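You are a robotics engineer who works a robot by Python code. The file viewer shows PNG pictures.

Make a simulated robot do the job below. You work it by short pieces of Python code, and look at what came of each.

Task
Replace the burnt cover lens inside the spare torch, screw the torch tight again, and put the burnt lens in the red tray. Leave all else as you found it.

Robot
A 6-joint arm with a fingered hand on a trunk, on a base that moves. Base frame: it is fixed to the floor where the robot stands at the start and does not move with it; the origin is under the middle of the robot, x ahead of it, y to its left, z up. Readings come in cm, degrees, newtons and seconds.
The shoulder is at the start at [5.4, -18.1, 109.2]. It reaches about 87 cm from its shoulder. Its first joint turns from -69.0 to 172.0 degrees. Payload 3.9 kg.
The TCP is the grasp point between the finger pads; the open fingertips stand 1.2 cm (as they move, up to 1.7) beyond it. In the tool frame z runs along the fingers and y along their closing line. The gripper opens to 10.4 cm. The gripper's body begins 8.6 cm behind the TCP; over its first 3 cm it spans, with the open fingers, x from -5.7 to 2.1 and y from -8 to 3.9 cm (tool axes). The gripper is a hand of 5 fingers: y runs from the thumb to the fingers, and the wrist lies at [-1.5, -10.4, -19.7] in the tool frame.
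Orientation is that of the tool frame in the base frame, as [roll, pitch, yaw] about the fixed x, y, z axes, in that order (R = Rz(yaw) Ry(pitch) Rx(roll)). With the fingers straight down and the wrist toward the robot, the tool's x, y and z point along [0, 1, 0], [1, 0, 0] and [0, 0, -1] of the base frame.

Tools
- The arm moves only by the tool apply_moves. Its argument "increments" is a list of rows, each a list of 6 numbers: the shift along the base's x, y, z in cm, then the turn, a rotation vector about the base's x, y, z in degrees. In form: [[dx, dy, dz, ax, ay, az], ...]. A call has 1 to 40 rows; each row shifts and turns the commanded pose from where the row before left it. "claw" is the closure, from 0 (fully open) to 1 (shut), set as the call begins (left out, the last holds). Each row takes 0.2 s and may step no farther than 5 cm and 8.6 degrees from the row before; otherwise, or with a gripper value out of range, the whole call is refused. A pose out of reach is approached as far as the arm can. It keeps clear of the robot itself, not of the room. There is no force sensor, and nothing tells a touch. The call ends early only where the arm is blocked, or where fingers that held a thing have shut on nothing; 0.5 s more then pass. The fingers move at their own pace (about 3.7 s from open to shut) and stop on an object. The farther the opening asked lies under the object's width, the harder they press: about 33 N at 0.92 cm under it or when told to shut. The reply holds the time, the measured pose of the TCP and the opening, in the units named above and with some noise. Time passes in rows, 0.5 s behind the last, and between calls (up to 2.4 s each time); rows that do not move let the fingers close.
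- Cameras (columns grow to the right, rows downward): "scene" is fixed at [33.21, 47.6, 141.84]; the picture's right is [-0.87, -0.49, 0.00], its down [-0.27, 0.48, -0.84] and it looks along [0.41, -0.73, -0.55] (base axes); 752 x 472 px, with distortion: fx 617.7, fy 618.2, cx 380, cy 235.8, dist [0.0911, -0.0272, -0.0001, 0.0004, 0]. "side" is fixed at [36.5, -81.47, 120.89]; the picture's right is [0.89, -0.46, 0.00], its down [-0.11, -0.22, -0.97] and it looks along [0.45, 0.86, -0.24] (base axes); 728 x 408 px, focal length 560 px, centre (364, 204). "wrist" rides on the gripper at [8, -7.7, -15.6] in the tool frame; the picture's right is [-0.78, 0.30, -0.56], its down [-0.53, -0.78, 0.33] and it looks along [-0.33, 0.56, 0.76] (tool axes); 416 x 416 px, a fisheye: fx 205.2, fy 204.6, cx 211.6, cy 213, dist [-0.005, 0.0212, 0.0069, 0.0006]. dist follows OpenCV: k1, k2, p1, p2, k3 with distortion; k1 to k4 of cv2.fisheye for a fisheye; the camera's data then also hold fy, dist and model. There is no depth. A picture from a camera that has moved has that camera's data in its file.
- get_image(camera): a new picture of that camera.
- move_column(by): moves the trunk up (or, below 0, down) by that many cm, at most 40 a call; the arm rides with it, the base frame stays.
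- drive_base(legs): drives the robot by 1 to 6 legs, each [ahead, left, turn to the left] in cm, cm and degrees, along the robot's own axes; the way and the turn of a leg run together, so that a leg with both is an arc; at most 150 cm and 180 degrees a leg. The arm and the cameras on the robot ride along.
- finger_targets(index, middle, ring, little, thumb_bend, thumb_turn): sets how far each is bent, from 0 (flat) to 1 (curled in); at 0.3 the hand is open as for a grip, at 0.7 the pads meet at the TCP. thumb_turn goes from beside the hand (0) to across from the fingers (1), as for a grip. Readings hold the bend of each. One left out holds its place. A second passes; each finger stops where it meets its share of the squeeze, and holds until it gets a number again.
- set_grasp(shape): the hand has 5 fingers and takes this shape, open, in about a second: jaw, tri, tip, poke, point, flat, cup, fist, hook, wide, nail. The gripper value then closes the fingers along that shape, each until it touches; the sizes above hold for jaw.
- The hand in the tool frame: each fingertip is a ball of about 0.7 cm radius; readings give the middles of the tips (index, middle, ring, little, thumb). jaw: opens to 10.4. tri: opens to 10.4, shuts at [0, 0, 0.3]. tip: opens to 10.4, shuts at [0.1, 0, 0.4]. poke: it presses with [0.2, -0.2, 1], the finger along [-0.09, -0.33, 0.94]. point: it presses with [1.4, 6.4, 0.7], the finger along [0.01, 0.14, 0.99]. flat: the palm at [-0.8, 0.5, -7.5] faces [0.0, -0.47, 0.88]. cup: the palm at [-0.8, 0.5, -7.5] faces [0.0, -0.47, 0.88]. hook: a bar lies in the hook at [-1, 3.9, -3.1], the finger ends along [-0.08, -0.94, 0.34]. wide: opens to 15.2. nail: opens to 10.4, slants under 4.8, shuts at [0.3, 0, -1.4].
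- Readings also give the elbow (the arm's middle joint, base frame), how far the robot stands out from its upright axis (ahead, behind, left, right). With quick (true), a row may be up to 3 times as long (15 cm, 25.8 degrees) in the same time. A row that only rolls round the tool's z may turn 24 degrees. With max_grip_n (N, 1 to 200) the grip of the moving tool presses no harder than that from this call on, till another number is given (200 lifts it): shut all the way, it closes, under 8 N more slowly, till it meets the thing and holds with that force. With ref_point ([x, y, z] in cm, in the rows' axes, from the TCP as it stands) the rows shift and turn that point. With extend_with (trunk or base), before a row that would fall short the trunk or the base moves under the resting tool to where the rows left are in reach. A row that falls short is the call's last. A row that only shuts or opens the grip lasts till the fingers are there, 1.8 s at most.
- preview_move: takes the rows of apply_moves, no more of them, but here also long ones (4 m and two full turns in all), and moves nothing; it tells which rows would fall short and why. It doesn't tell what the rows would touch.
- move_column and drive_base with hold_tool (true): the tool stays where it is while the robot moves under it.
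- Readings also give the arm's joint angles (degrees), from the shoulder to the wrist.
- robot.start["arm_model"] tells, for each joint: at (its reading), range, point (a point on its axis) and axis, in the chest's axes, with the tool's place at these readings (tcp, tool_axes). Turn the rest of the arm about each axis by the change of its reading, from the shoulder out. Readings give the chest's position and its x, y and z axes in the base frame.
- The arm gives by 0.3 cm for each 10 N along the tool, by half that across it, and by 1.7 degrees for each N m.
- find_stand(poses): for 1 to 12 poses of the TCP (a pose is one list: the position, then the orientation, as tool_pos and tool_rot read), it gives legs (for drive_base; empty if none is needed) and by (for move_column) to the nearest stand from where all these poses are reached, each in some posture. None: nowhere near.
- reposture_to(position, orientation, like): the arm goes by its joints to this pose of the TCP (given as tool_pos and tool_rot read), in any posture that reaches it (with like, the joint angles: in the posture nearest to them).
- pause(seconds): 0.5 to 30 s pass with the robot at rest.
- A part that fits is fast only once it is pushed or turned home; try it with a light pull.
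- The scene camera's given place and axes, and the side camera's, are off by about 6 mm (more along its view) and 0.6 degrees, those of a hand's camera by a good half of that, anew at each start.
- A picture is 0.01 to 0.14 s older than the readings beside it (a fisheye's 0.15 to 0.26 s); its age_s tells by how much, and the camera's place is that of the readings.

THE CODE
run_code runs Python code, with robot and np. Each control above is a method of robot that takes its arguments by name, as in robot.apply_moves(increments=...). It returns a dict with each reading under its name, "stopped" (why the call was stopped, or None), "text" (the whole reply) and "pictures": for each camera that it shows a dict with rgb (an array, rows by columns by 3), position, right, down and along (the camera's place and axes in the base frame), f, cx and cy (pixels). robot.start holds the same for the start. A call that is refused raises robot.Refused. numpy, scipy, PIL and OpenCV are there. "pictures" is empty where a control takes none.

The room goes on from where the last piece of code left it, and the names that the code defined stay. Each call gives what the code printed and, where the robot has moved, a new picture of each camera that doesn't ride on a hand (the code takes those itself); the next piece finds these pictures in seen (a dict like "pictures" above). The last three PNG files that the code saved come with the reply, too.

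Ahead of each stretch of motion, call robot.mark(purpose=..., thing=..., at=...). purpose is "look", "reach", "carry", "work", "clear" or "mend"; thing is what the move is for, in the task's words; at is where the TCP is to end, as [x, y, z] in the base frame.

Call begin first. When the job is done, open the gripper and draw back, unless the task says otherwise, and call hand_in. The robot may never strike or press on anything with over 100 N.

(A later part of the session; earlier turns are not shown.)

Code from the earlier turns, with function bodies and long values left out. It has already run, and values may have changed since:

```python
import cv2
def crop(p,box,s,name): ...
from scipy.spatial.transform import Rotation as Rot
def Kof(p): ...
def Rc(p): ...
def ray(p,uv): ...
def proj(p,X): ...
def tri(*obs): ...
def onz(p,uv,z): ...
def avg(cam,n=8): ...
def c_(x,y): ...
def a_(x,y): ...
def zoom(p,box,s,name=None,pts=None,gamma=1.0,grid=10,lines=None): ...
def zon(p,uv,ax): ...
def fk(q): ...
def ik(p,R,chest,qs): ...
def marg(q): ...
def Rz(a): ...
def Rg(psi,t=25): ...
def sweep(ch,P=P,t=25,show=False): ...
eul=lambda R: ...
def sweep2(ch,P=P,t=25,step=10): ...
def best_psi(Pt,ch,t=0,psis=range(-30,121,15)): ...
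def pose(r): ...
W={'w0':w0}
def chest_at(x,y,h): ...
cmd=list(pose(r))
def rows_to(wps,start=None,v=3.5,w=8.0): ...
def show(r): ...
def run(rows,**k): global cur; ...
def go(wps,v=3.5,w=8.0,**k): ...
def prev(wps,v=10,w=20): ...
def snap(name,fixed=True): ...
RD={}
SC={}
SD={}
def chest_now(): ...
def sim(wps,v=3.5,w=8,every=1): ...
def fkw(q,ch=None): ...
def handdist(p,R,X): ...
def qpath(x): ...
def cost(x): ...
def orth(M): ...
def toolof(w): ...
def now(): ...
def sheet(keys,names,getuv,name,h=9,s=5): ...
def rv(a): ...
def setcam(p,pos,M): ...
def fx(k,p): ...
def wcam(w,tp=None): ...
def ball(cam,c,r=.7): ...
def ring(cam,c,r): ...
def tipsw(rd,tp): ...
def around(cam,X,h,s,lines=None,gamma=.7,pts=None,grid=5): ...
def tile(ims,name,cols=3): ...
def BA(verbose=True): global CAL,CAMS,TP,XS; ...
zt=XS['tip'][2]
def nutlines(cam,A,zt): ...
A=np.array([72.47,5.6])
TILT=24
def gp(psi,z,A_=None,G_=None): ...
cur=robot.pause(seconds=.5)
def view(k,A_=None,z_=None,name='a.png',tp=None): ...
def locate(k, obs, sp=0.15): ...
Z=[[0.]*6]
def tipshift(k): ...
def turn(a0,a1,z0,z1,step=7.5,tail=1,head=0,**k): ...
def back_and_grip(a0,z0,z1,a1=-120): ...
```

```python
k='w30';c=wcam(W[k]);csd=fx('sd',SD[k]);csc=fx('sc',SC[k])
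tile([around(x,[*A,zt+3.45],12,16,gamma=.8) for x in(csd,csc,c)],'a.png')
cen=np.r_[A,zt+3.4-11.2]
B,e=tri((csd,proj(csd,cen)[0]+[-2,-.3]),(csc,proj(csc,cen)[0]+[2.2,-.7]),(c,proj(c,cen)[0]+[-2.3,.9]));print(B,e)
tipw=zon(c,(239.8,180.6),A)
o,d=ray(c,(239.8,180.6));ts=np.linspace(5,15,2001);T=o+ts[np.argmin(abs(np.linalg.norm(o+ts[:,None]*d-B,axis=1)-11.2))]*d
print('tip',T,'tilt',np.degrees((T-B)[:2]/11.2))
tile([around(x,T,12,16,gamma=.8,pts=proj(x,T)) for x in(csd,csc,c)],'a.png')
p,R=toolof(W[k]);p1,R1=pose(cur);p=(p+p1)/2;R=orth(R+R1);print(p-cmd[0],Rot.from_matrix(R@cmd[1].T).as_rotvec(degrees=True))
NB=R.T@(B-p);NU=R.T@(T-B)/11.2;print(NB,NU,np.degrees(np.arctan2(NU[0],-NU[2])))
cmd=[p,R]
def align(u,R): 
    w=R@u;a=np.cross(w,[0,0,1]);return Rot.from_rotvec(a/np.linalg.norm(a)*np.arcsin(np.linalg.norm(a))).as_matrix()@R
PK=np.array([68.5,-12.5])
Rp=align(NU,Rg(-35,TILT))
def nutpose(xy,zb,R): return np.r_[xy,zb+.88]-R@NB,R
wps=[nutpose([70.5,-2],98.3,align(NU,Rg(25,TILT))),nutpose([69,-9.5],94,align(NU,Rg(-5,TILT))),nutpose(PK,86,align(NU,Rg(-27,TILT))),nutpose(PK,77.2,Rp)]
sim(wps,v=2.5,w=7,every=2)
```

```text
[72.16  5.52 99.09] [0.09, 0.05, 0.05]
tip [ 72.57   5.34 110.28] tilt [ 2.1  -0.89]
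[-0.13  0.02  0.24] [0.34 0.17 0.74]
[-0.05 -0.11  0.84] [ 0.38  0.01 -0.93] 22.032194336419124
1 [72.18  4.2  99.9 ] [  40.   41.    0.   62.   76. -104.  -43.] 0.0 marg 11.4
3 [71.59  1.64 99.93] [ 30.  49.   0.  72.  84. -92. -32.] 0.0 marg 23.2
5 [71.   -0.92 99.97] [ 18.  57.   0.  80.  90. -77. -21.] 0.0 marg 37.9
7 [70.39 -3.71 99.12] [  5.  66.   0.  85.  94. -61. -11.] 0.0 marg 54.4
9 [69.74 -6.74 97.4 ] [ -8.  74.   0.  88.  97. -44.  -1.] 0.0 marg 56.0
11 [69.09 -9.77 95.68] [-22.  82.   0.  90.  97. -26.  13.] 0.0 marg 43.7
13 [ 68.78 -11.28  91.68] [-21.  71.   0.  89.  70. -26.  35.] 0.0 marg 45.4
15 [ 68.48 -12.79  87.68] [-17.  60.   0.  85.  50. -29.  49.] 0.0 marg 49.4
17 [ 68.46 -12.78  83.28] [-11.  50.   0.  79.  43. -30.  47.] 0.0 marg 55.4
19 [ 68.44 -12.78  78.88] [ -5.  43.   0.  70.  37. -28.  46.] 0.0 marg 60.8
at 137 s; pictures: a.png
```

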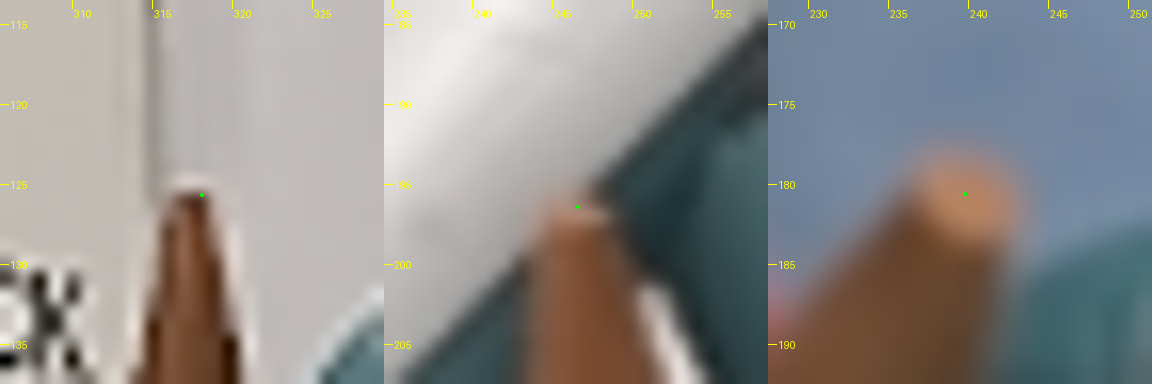

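```python
NU=np.array([np.sin(np.radians(22.4)),.008,-np.cos(np.radians(22.4))])
Rp=align(NU,Rg(-45,TILT))
wps=[nutpose([70.5,1],98.3,align(NU,Rg(15,TILT))),nutpose([69,-5.5],93.5,align(NU,Rg(-22,TILT))),nutpose([68.6,-11.5],85,align(NU,Rg(-42,TILT))),nutpose(PK,80.5,Rp),nutpose(PK,78,Rp),nutpose(PK,77.0,Rp)]
sim(wps,v=2.5,w=7,every=2)
pv=robot.preview_move(increments=rows_to(wps,v=2.5,w=7))['text'];print(pv)
if pv.startswith('every'):
    run(rows_to(wps,v=2.5,w=7)+Z*2)
    snap('w31');view('w31',PK,77+12.06)
    tile([around(fx('sd',SD['w31']),[*A,95.5],16,18,gamma=.7),around(fx('sc',SC['w31']),[*A,95.5],24,12,gamma=.7)],'b.png')
```

```text
1 [72.21  4.81 99.89] [  39.   41.    0.   63.   77. -103.  -42.] 0.0 marg 12.0
3 [71.7   3.46 99.92] [ 28.  48.   0.  76.  84. -90. -27.] 0.0 marg 25.4
5 [71.19  2.11 99.95] [ 15.  56.   0.  87.  87. -74. -13.] 0.0 marg 41.4
7 [70.67  0.77 99.98] [  2.  66.   0.  96.  86. -55.   4.] 0.0 marg 48.0
9 [70.12 -1.42 98.38] [-12.  74.   0. 100.  80. -38.  22.] 0.0 marg 43.7
11 [69.56 -3.61 96.78] [-28.  81.   0. 102.  61. -23.  54.] 0.0 marg 38.4
13 [69.   -5.79 95.18] [-35.  81.   0. 101.  34. -21.  87.] 0.0 marg 31.3
15 [68.8  -8.18 91.78] [-23.  65.   0.  98.  34. -33.  75.] 0.0 marg 43.0
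17 [ 68.6  -10.58  88.38] [-18.  56.   0.  91.  27. -36.  76.] 0.0 marg 48.0
19 [ 68.44 -12.27  84.43] [-13.  48.   0.  83.  22. -35.  75.] 0.0 marg 53.1
21 [ 68.38 -12.77  79.68] [ -7.  41.   0.  73.  20. -31.  69.] 0.0 marg 58.9
22 [ 68.38 -12.77  78.68] [ -6.  40.   0.  71.  20. -30.  67.] 0.0 marg 60.1
would fall short: row 11, 12, 13 (row 11: the arm can't take that pose from this posture; short by 0.6 cm and 2.0 degrees; another posture of the arm reaches the last pose; with extend_with the robot looks for a place from which the rows are in reach)
fingertips at the last pose, as now bent (base frame): [[70.7, -13.6, 78.8], [69.5, -14.7, 78.1], [64.6, -15.8, 84.0], [63.6, -16.7, 84.0], [66.7, -10.8, 78.6]]
at 137 s; pictures: scene, side
```

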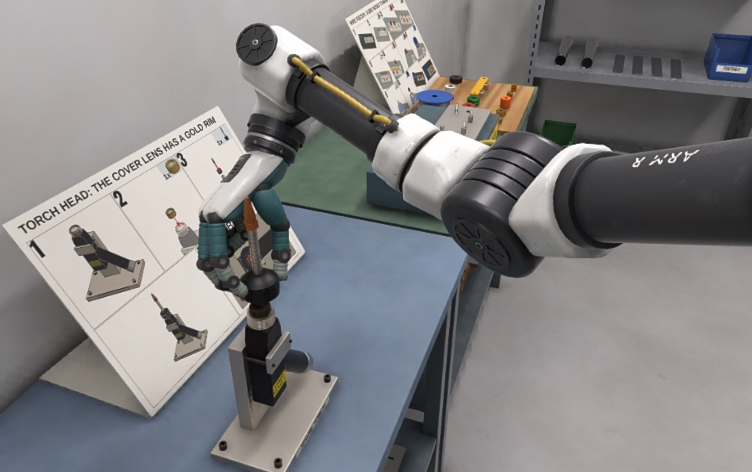

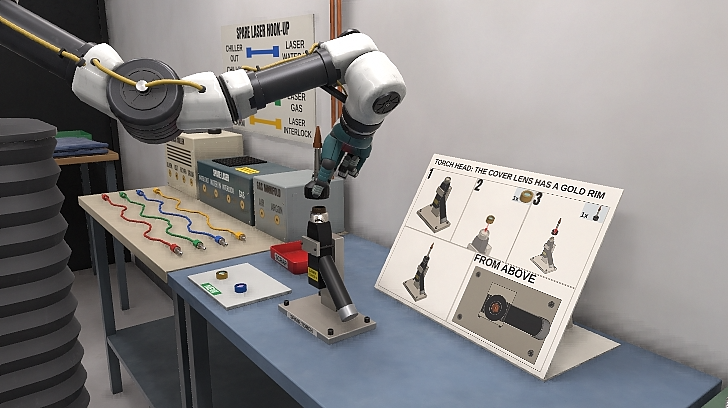

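```python
PK=np.array([69.5,-12.5]);PSI_P=-30
Rp=align(NU,Rg(PSI_P,TILT))
wps=[nutpose([72,1],98.3,align(NU,Rg(42,TILT))),nutpose([71.7,-5.5],93.5,align(NU,Rg(12,TILT))),nutpose([70.2,-11.5],85,align(NU,Rg(-20,TILT))),nutpose(PK,80.5,Rp),nutpose(PK,78,Rp),nutpose(PK,77.0,Rp)]
sim(wps,v=2.5,w=7,every=2)
pv=robot.preview_move(increments=rows_to(wps,v=2.5,w=7))['text'];print(pv)
if pv.startswith('every'):
    robot.mark(purpose='carry',thing='nozzle nut of the spare torch',at=[69.4,-12.8,77.7])
    run(rows_to(wps,v=2.5,w=7)+Z*2)
    snap('w31');view('w31',PK,77+12.06)
    tile([around(fx('sd',SD['w31']),[*A,95.5],16,18,gamma=.7),around(fx('sc',SC['w31']),[*A,95.5],24,12,gamma=.7)],'b.png')
```

```text
1 [72.4   3.94 99.91] [  40.   41.    0.   61.   76. -103.  -43.] 0.0 marg 11.9
3 [72.26  0.87 99.98] [ 30.  49.   0.  71.  83. -90. -32.] 0.0 marg 24.6
5 [72.1  -1.77 98.06] [ 21.  54.   0.  74.  86. -78. -24.] 0.0 marg 37.1
7 [71.94 -4.42 96.14] [ 12.  58.   0.  77.  88. -65. -16.] 0.0 marg 49.8
9 [71.53 -6.95 93.48] [  3.  61.   0.  79.  86. -52.  -5.] 0.0 marg 63.0
11 [70.87 -9.37 90.08] [ -4.  60.   0.  80.  77. -41.   9.] 0.0 marg 62.2
13 [ 70.21 -11.79  86.68] [ -7.  56.   0.  79.  62. -34.  27.] 0.0 marg 59.0
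15 [ 69.46 -12.79  82.18] [ -6.  48.   0.  74.  47. -31.  39.] 0.0 marg 60.1
17 [ 69.46 -12.79  78.68] [ -1.  43.   0.  66.  50. -29.  30.] 0.0 marg 63.8
every row is in reach
fingertips at the last pose, as now bent (base frame): [[72.0, -13.0, 78.8], [71.0, -14.4, 78.2], [66.7, -16.7, 84.0], [65.9, -17.8, 84.0], [67.4, -11.4, 78.6]]
t 141.8 stopped None pos [ 69.46 -12.71  78.77] err [0.   0.08 0.09] roterr [-0.21  0.44 -0.18] open 2.69 
 q [-1.7, 43.4, 0.0, 67.5, 46.9, -29.5, 32.5] chest [14.29, 33.99, 132.41] 
 tips [[1.0, 2.34, 0.39], [-0.84, 2.21, 0.44], [-2.55, -0.35, -6.56], [-3.75, -0.47, -7.1], [0.08, -2.49, 0.28]] [0.57, 0.58, 1.0, 1.0, 0.55, 1.0]
tips rel nut bottom [[ 2.57 -0.43  1.72]
 [ 1.62 -1.83  0.99]
 [-2.06  1.21  1.46]]
at 142 s; pictures: scene, side, a.png, b.png
```

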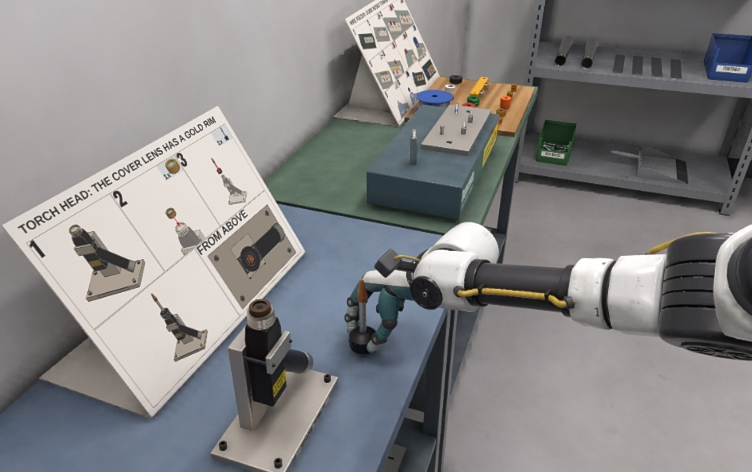

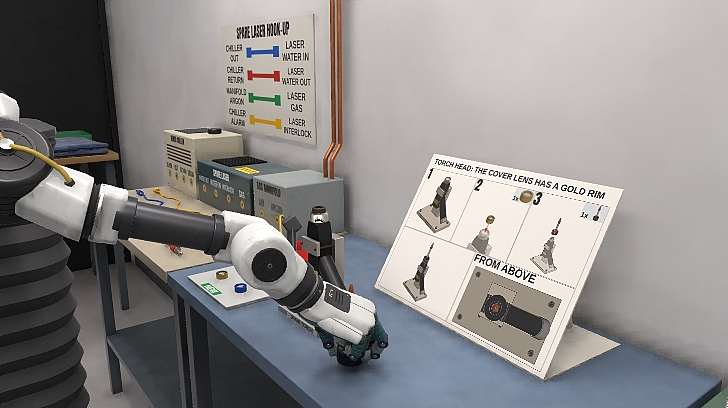

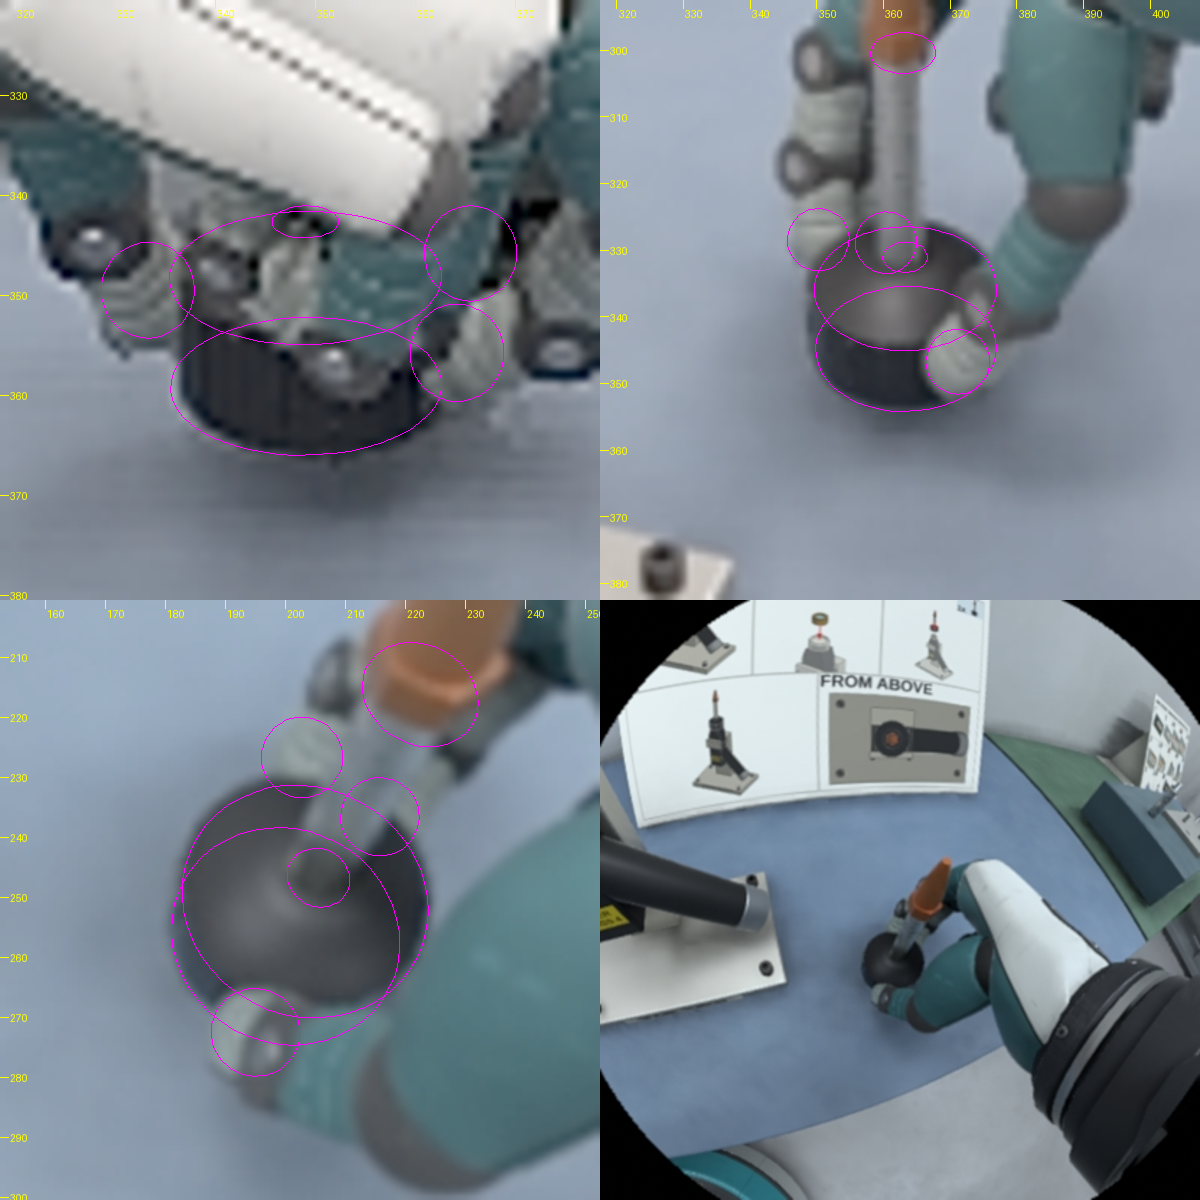

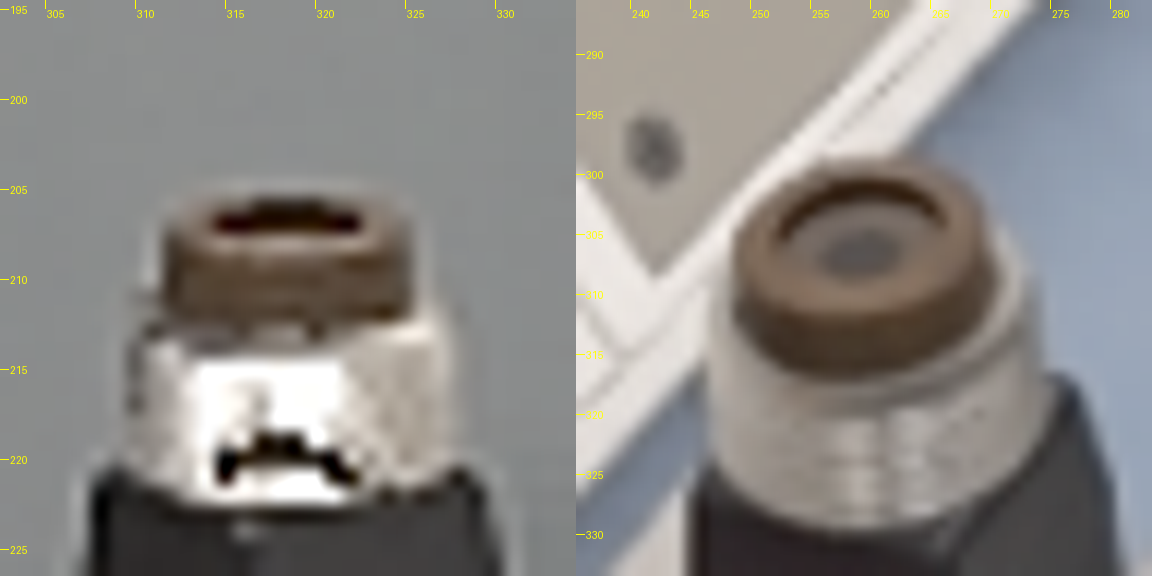

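```python
run([[0,0,-.45,0,0,0],[0,0,-.35,0,0,0],[0,0,-.22,0,0,0],[0,0,-.16,0,0,0]]+Z*2)
snap('w32');view('w32',PK,76+12.06);now()
def shift(pa,pb,box,m=14):
    def g(p,b): return cv2.resize(p['rgb'][b[1]:b[3],b[0]:b[2]].astype(np.float32),None,fx=10,fy=10,interpolation=cv2.INTER_CUBIC)
    r=cv2.matchTemplate(g(pb,(box[0]-m,box[1]-m,box[2]+m,box[3]+m)),g(pa,box),cv2.TM_CCOEFF_NORMED);_,mx,_,l=cv2.minMaxLoc(r);return (np.array(l)-10*m)/10,mx
print(shift(SD['w31'],SD['w32'],(322,338,380,367)),proj(CAMS['sd'],[*PK,77])-proj(CAMS['sd'],[*PK,78]))
print(shift(SC['w31'],SC['w32'],(345,300,390,355)),proj(CAMS['sc'],[*PK,78])-proj(CAMS['sc'],[*PK,79]))
```

```text
t 143.1 stopped None pos [ 69.51 -12.75  77.72] err [0.05 0.04 0.22] roterr [-0.12  0.39 -0.08] open 2.72 
 q [-0.2, 42.1, 0.0, 64.7, 48.1, -28.6, 29.3] chest [14.28, 34.03, 132.41] 
 tips [[1.0, 2.34, 0.39], [-0.84, 2.21, 0.44], [-2.55, -0.35, -6.56], [-3.75, -0.47, -7.1], [0.08, -2.49, 0.28]] [0.57, 0.58, 1.0, 1.0, 0.55, 1.0]
tips rel nut bottom [[ 2.6  -0.46  1.66]
 [ 1.64 -1.85  0.92]
 [-2.03  1.19  1.39]]
now [ 69.53 -12.71  77.64] err [0.07 0.08 0.13] [-0.18  0.31 -0.1 ]
(array([-0.2,  7. ]), 0.8805292248725891) [[0.03 6.01]]
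(array([0.2, 5.8]), 0.9731447100639343) [[0.05 5.05]]
at 143 s; pictures: scene, side, a.png
```

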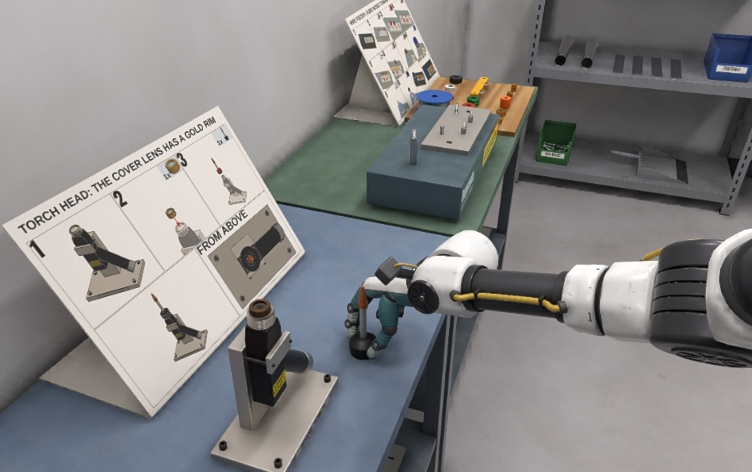

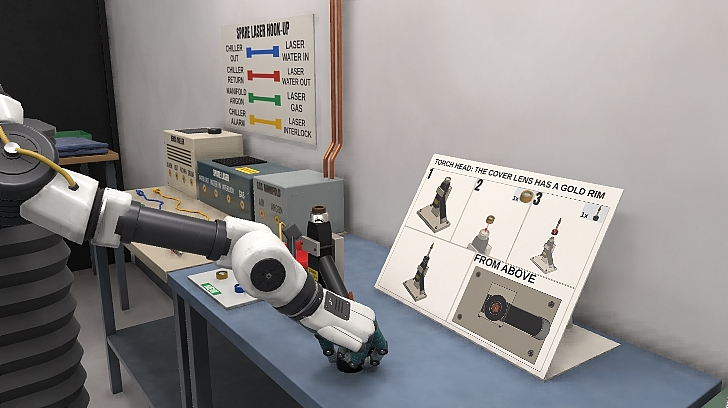

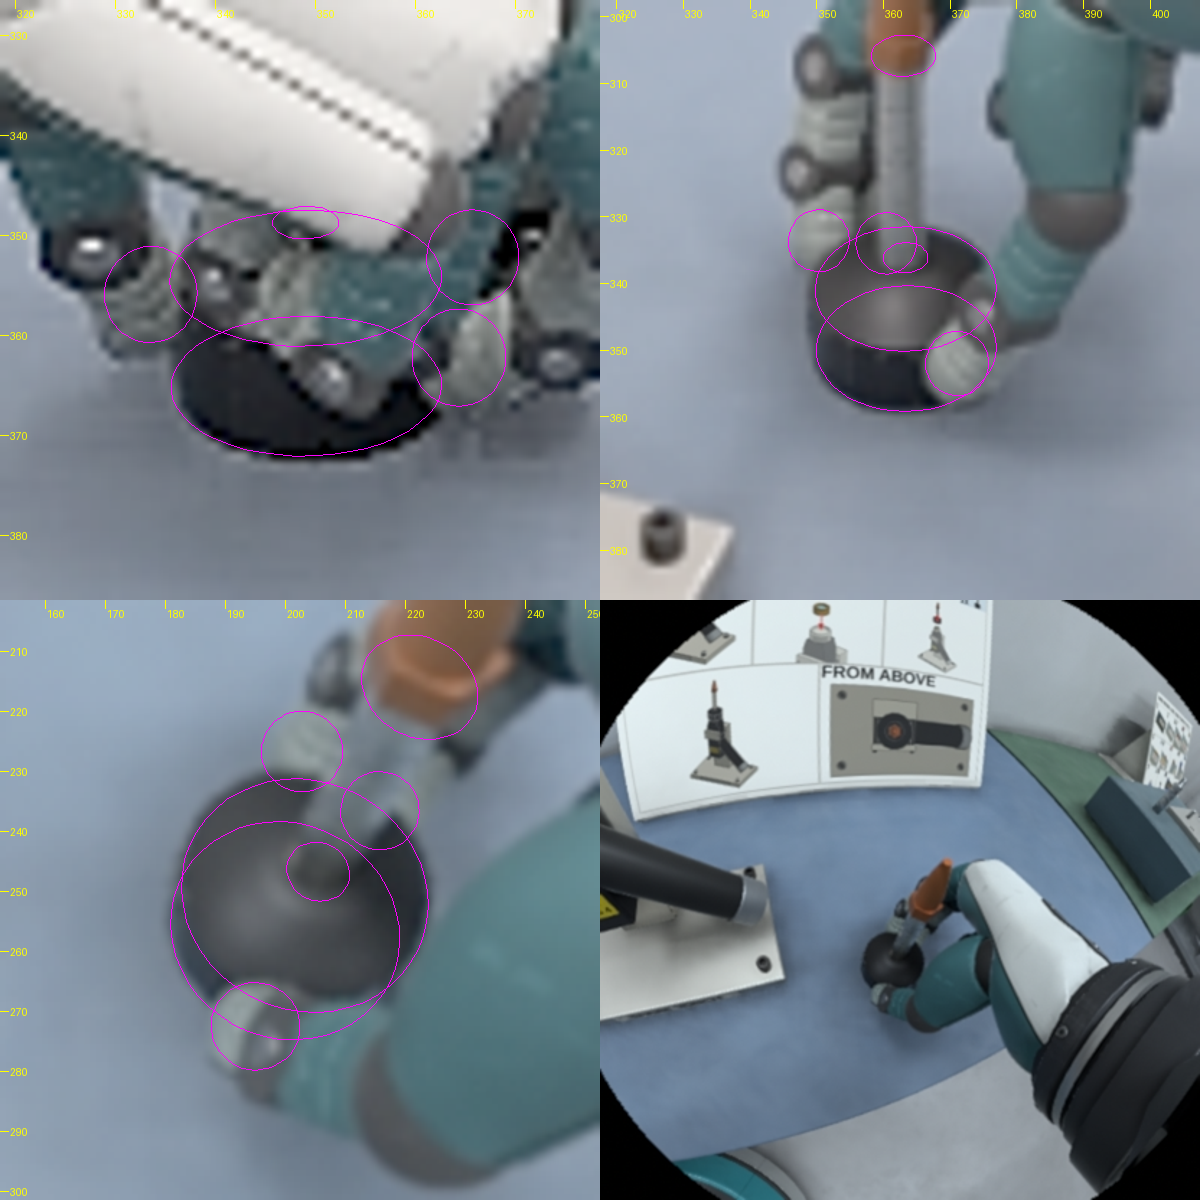

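```python
run([[0,0,-.1,0,0,0],[0,0,-.1,0,0,0]]+Z)
snap('w33');now()
print(shift(SD['w32'],SD['w33'],(322,345,380,374)))
print(shift(SC['w32'],SC['w33'],(345,305,390,360)))
print(shift(W['w32'],W['w33'],(215,175,245,222)))
```

```text
t 143.8 stopped None pos [ 69.54 -12.8   77.68] err [ 0.08 -0.01  0.38] roterr [-0.22  0.23 -0.06] open 2.8 
 q [0.1, 42.0, 0.0, 64.2, 48.6, -28.5, 28.5] chest [14.32, 34.15, 132.22] 
 tips [[1.0, 2.34, 0.39], [-0.84, 2.21, 0.44], [-2.55, -0.35, -6.56], [-3.75, -0.47, -7.1], [0.12, -2.6, 0.32]] [0.58, 0.59, 1.0, 1.0, 0.55, 1.0]
now [ 69.56 -12.79  77.45] err [ 0.11 -0.    0.15] [-0.23  0.21 -0.  ]
(array([0.2, 0.2]), 0.9543079733848572)
(array([ 0.1, -0.1]), 0.9966524243354797)
(array([-0.1,  0.1]), 0.9988608956336975)
at 144 s; pictures: scene, side
```

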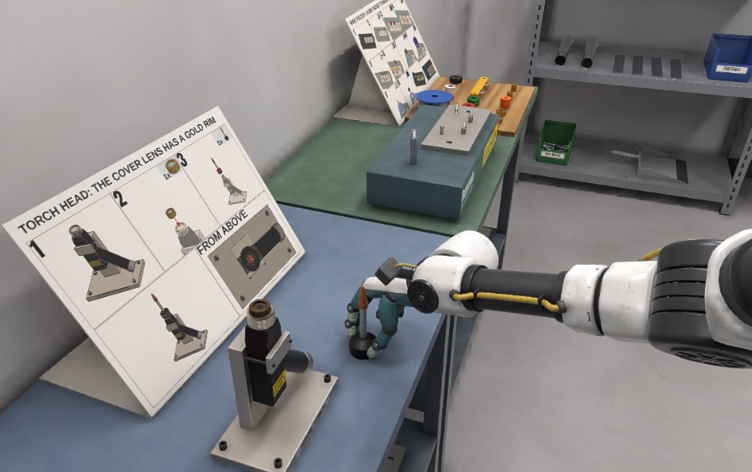

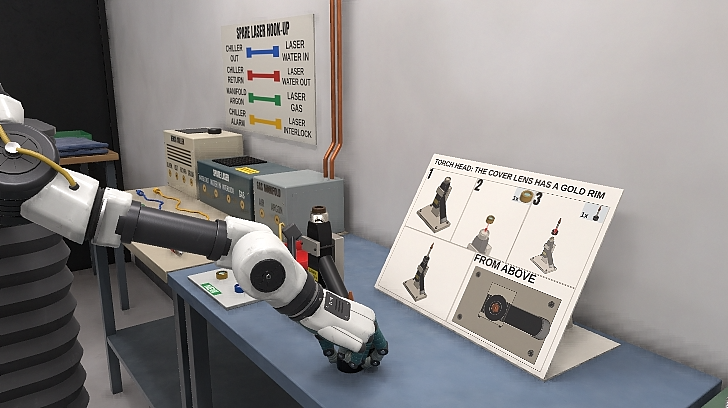

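```python
robot.mark(purpose='clear',thing='nozzle nut of the spare torch',at=[69.5,-12.8,90])
run([[0,0,.06,0,0,0],[0,0,.06,0,0,0]]+Z*3,claw=.38)
snap('w34');PKcmd=[cmd[0].copy(),cmd[1].copy()]
def lenslines(c,A_,ztop,r=1.2,h=.75): return [ring(c,[*A_,ztop],r),ring(c,[*A_,ztop-h],r)]
csd=fx('sd',SD['w34']);csc=fx('sc',SC['w34'])
L=lambda c:lenslines(c,A,96.3)+[ring(c,[*A,95.55],1.55),ring(c,[*A,93.9],1.55)]
tile([around(csd,[*A,95.5],15,20,L(csd),gamma=.7),around(csc,[*A,95.5],20,15,L(csc),gamma=.7)],'b.png')
view('w34',PK,76+12.06)
```

```text
t 146.0 stopped None pos [ 69.4  -12.81  77.69] err [-0.06 -0.02  0.27] roterr [-0.21  0.44 -0.08] open 6.43 
 q [-0.1, 42.1, 0.0, 64.5, 48.3, -28.6, 29.0] chest [14.36, 34.14, 132.3] 
 tips [[0.91, 3.97, 0.45], [-0.81, 3.91, 0.4], [-2.44, -0.74, -5.57], [-3.6, -0.84, -6.27], [-0.04, -4.07, 0.33]] [0.45, 0.45, 0.95, 0.96, 0.46, 0.99]
tips rel nut bottom [[ 3.78 -1.55  1.47]
 [ 2.92 -2.92  0.87]
 [-3.63  1.68  1.2 ]]
at 146 s; pictures: scene, side, b.png, a.png
```

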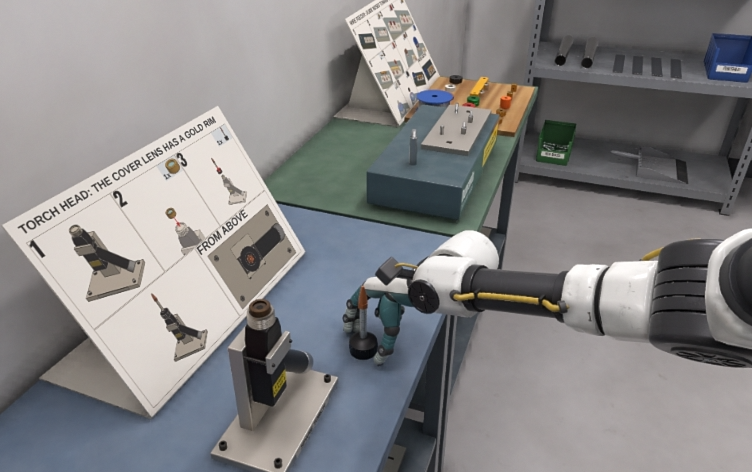

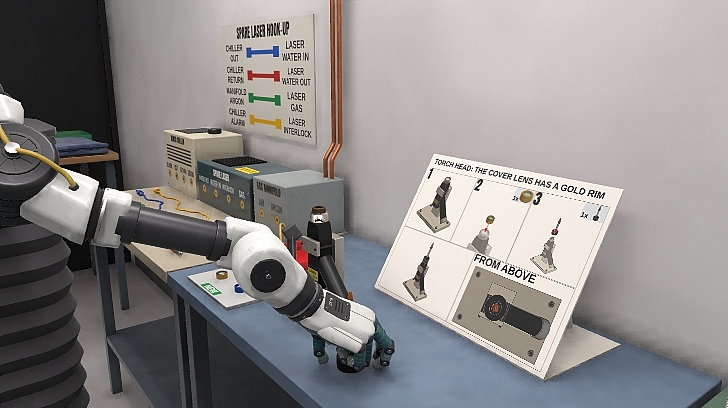

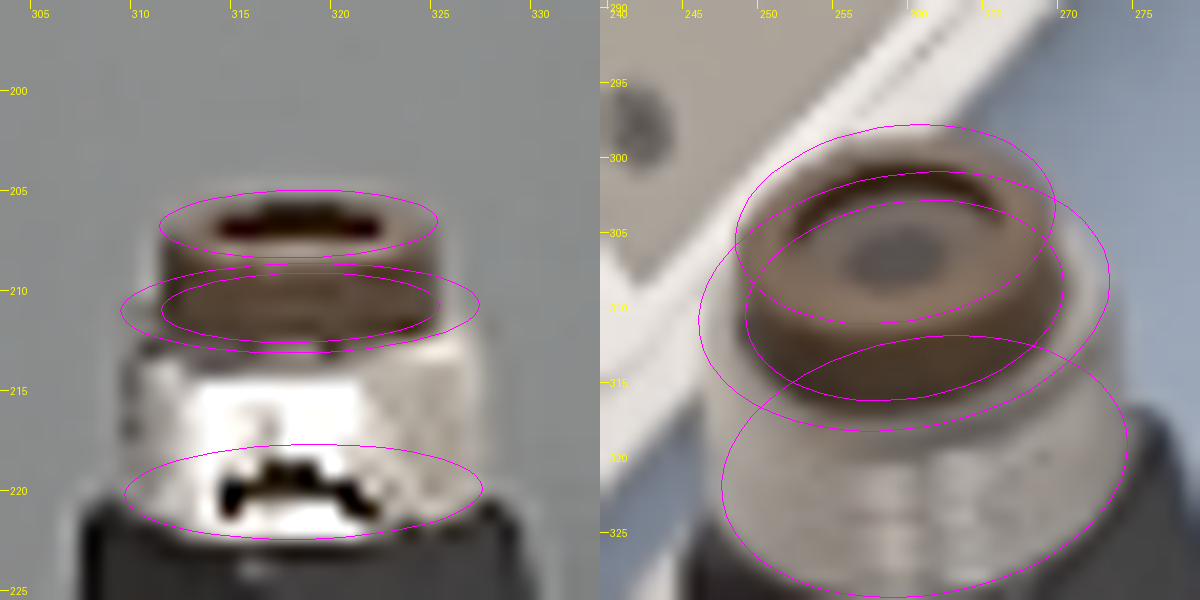

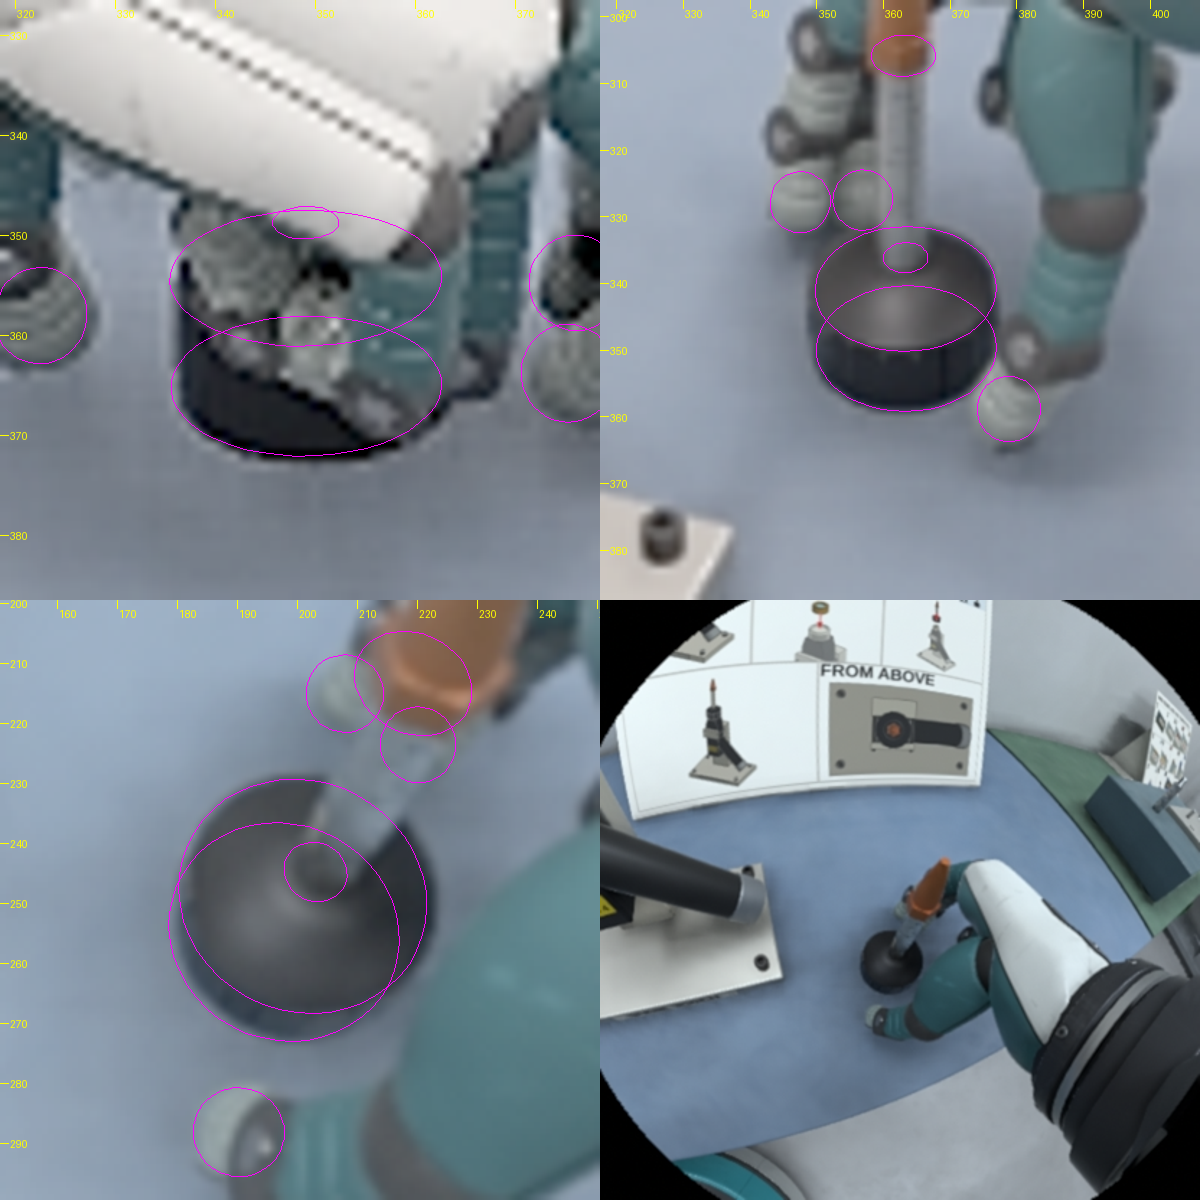

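```python
cmd[0]=cmd[0]+np.array([0,-.03,.15]); cmd[1]=rv([-.2,.33,-.08])@cmd[1]
PKn=np.array([69.55,-12.55])
GL=np.array([0,.08,.36])
def lp(xy,z,psi,G_=None): R=Rg(psi,0);return np.r_[xy,z]-R@(GL if G_ is None else G_),R
for a in(-20,0,15,30,45): print(a,ik(*lp(A,98,a),chest_now(),[10,40,0,100,50,-70,20]))
wps=[gp(-28,81,PKn+[0,-.5]),gp(-15,90.5,PKn+[.2,-.6]),(np.array([71.5,-6,97.5]),Rg(-3,12)),lp(A+[0,-2.5],99.5,10),lp(A,98,10)]
sim(wps,v=3,w=7)
prev(wps,v=3,w=7)
```

```text
-20 (array([ 14.04,  25.32,   0.  , 105.88,   5.7 , -88.02,  33.86]), np.float64(3.499500844376854e-14))
0 (array([ 10.72,  34.69,   0.  , 107.65,  24.52, -80.31,  20.63]), np.float64(2.3297146714417687e-14))
15 (array([ 10.  ,  40.86,   0.  , 106.38,  39.03, -75.36,   7.69]), np.float64(3.7233087127971675e-14))
30 (array([ 11.63,  44.77,   0.  , 102.88,  52.92, -73.88,  -8.59]), np.float64(1.660339105095716e-14))
45 (array([ 15.81,  45.76,   0.  ,  97.23,  64.24, -77.56, -26.66]), np.float64(1.7825109237130104e-14))
1 [ 69.43 -13.    79.45] [ -1.  45.   0.  66.  53. -30.  27.] 0.0 marg 64.1
2 [ 69.41 -13.18  81.33] [ -3.  48.   0.  70.  57. -30.  28.] 0.0 marg 62.8
3 [ 69.47 -13.21  83.71] [ -5.  52.   0.  73.  62. -32.  26.] 0.0 marg 60.8
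4 [ 69.53 -13.25  86.08] [ -7.  56.   0.  76.  68. -33.  23.] 0.0 marg 59.0
5 [ 69.59 -13.28  88.46] [ -9.  61.   0.  78.  74. -33.  20.] 0.0 marg 57.3
6 [ 69.64 -13.31  90.83] [-10.  66.   0.  80.  82. -34.  16.] 0.0 marg 55.9
7 [ 70.11 -11.48  92.5 ] [-11.  67.   0.  85.  75. -35.  21.] 0.0 marg 54.8
8 [70.57 -9.66 94.17] [-11.  68.   0.  90.  70. -38.  25.] 0.0 marg 54.4
9 [71.04 -7.83 95.83] [ -9.  68.   0.  94.  65. -43.  27.] 0.0 marg 50.5
10 [71.5 -6.  97.5] [ -6.  66.   0.  97.  61. -49.  27.] 0.0 marg 47.1
11 [71.72 -3.73 98.09] [ -2.  62.   0. 100.  56. -54.  25.] 0.0 marg 43.9
12 [71.95 -1.46 98.68] [  1.  57.   0. 103.  51. -61.  22.] 0.0 marg 41.2
13 [72.17  0.81 99.27] [  5.  52.   0. 105.  45. -68.  19.] 0.0 marg 38.9
14 [72.39  3.09 99.86] [  9.  46.   0. 107.  40. -74.  14.] 0.0 marg 37.1
15 [72.39  5.59 98.36] [ 10.  39.   0. 107.  34. -77.  12.] 0.0 marg 36.9
every row is in reach
fingertips at the last pose, as now bent (base frame): [[76.1, 7.2, 98.0], [76.4, 5.4, 98.0], [72.1, 3.0, 104.0], [72.2, 1.9, 104.6], [68.3, 4.9, 98.1]]
at 146 s; pictures: scene, side
```

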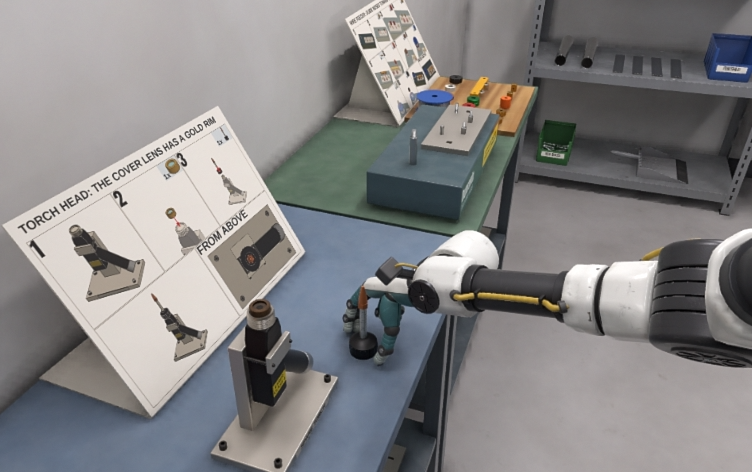

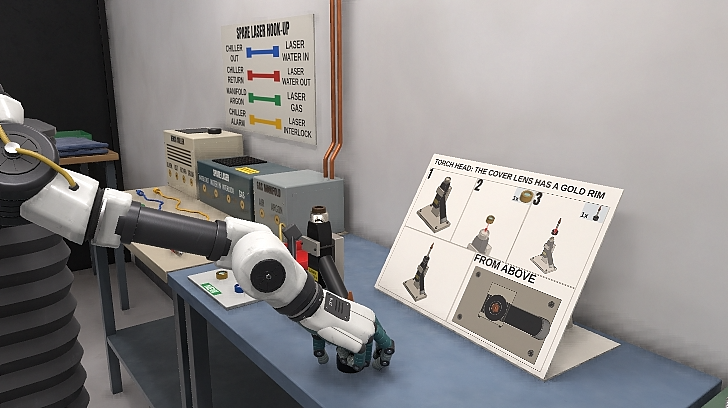

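```python
go(wps[:2],v=3,w=7)
robot.mark(purpose='reach',thing='burnt cover lens',at=[72.4,5.6,96.5])
run(rows_to(wps[2:]+[lp(A,96.9,10)],v=3,w=7)+Z*2,claw=.6,max_grip_n=10)
snap('w35');now()
def viewL(k,A_=None,ztop=96.26,h=.8,name='a.png',tp=None,extra=None):
    A_=A if A_ is None else A_
    tp=tp or toolof(W[k]);T=tipsw(RD[k],tp);ims=[]
    for c,hh in[(fx('sd',SD[k]),24),(fx('sc',SC[k]),36),(wcam(W[k],tp),36)]:
        ims.append(around(c,[*A_,ztop-.3],hh,300/hh,lenslines(c,A_,ztop,h=h)+[ball(c,t) for t in T]+(extra(c) if extra else []),gamma=.7,grid=10))
    ims.append(zoom(W[k],(0,0,416,416),600/416,grid=0))
    tile(ims,name,2);print('tips rel lens top',T-np.r_[A_,ztop])
viewL('w35')
```

```text
t 147.7 stopped None pos [ 69.7  -13.12  90.79] err [ 0.06  0.19 -0.04] roterr [ 0.05 -0.2  -0.08] open 6.43 
 q [-11.9, 66.6, 0.0, 81.5, 80.8, -32.4, 18.9] chest [14.36, 34.09, 132.3] 
 tips [[0.91, 3.97, 0.45], [-0.9, 3.83, 0.41], [-2.44, -0.74, -5.57], [-3.6, -0.84, -6.27], [-0.04, -4.07, 0.33]] [0.45, 0.45, 0.95, 0.96, 0.46, 0.99]
t 150.4 stopped None pos [72.37  5.75 97.41] err [-0.02  0.16  0.15] roterr [ 0.28  0.15 -0.3 ] open 4.16 
 q [9.3, 38.1, 0.0, 107.2, 33.2, -76.4, 12.7] chest [14.4, 34.14, 132.21] 
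 tips [[0.88, 2.8, 0.41], [-0.86, 2.79, 0.46], [-2.56, -0.69, -5.54], [-3.6, -0.84, -6.27], [0.02, -2.86, 0.27]] [0.54, 0.54, 0.95, 0.96, 0.54, 1.0]
now [72.32  5.57 97.29] err [-0.07 -0.02  0.03] [ 0.24  0.12 -0.33]
tips rel lens top [[ 2.46  1.31  0.62]
 [ 2.75 -0.41  0.56]
 [-2.97 -0.49  0.76]]
at 150 s; pictures: scene, side, a.png
```

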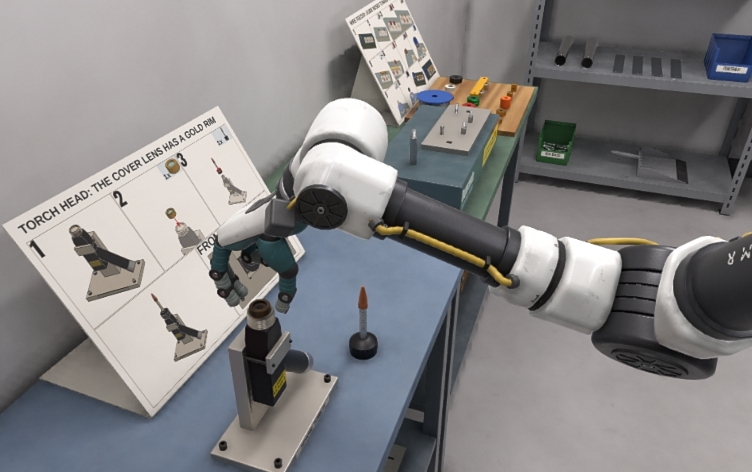

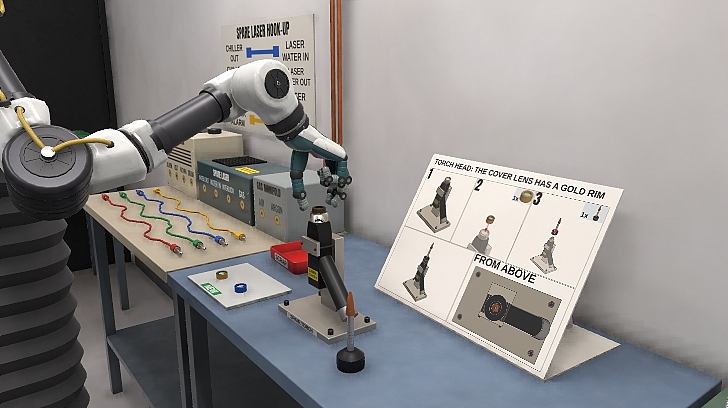

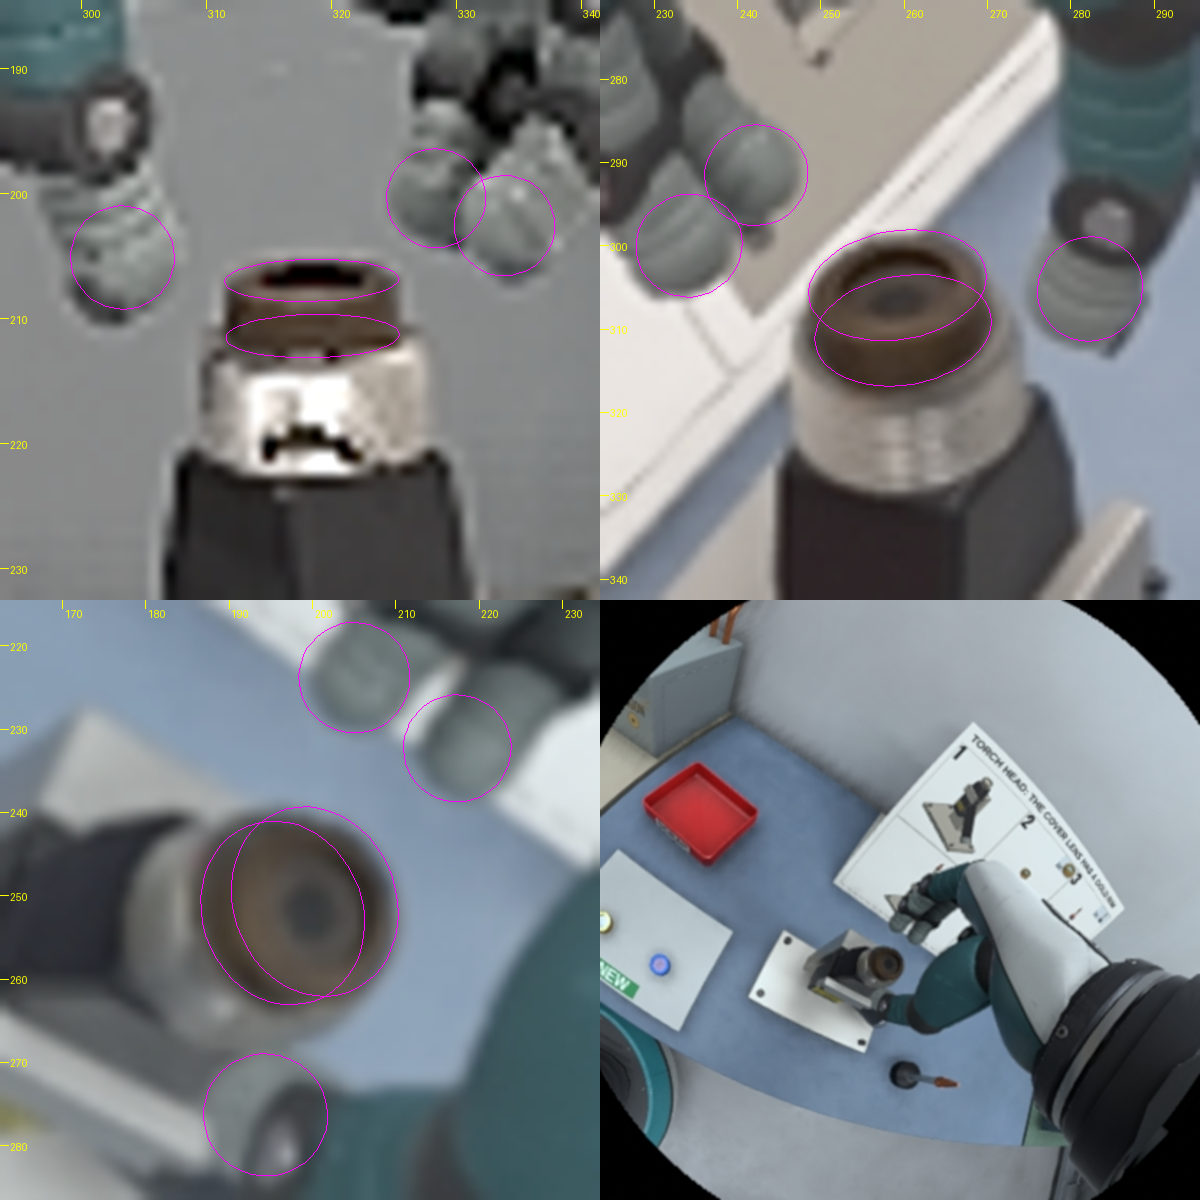

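```python
go([lp(A,96.15,10)],v=.4)
run(Z*4,claw=1.0,max_grip_n=10)
snap('w36');now();viewL('w36')
```

```text
t 151.1 stopped None pos [72.3   5.63 96.66] err [-0.09  0.04  0.15] roterr [ 0.28  0.15 -0.3 ] open 4.16 
 q [8.8, 37.7, 0.0, 106.5, 32.9, -75.3, 12.2] chest [14.42, 34.16, 132.21] 
 tips [[0.88, 2.8, 0.41], [-0.86, 2.79, 0.46], [-2.56, -0.69, -5.54], [-3.6, -0.84, -6.27], [0.02, -2.86, 0.27]] [0.54, 0.54, 0.95, 0.96, 0.54, 1.0]
t 153.4 stopped None pos [72.5   5.66 96.68] err [0.11 0.07 0.17] roterr [ 0.41 -0.03 -0.2 ] open 1.85 
 q [8.9, 37.6, 0.0, 106.5, 32.8, -75.2, 12.1] chest [14.44, 34.19, 132.21] 
 tips [[0.91, 1.41, 0.48], [-0.87, 1.69, 0.43], [-2.49, -0.65, -6.42], [-3.63, -0.63, -6.85], [-0.03, -1.66, 0.19]] [0.64, 0.62, 1.0, 1.0, 0.62, 1.0]
now [72.46  5.5  96.68] err [ 0.07 -0.09  0.17] [ 0.28 -0.04 -0.21]
tips rel lens top [[ 1.23  1.04 -0.05]
 [ 1.81 -0.67 -0.01]
 [-1.64 -0.41  0.23]]
at 153 s; pictures: scene, side, a.png
```

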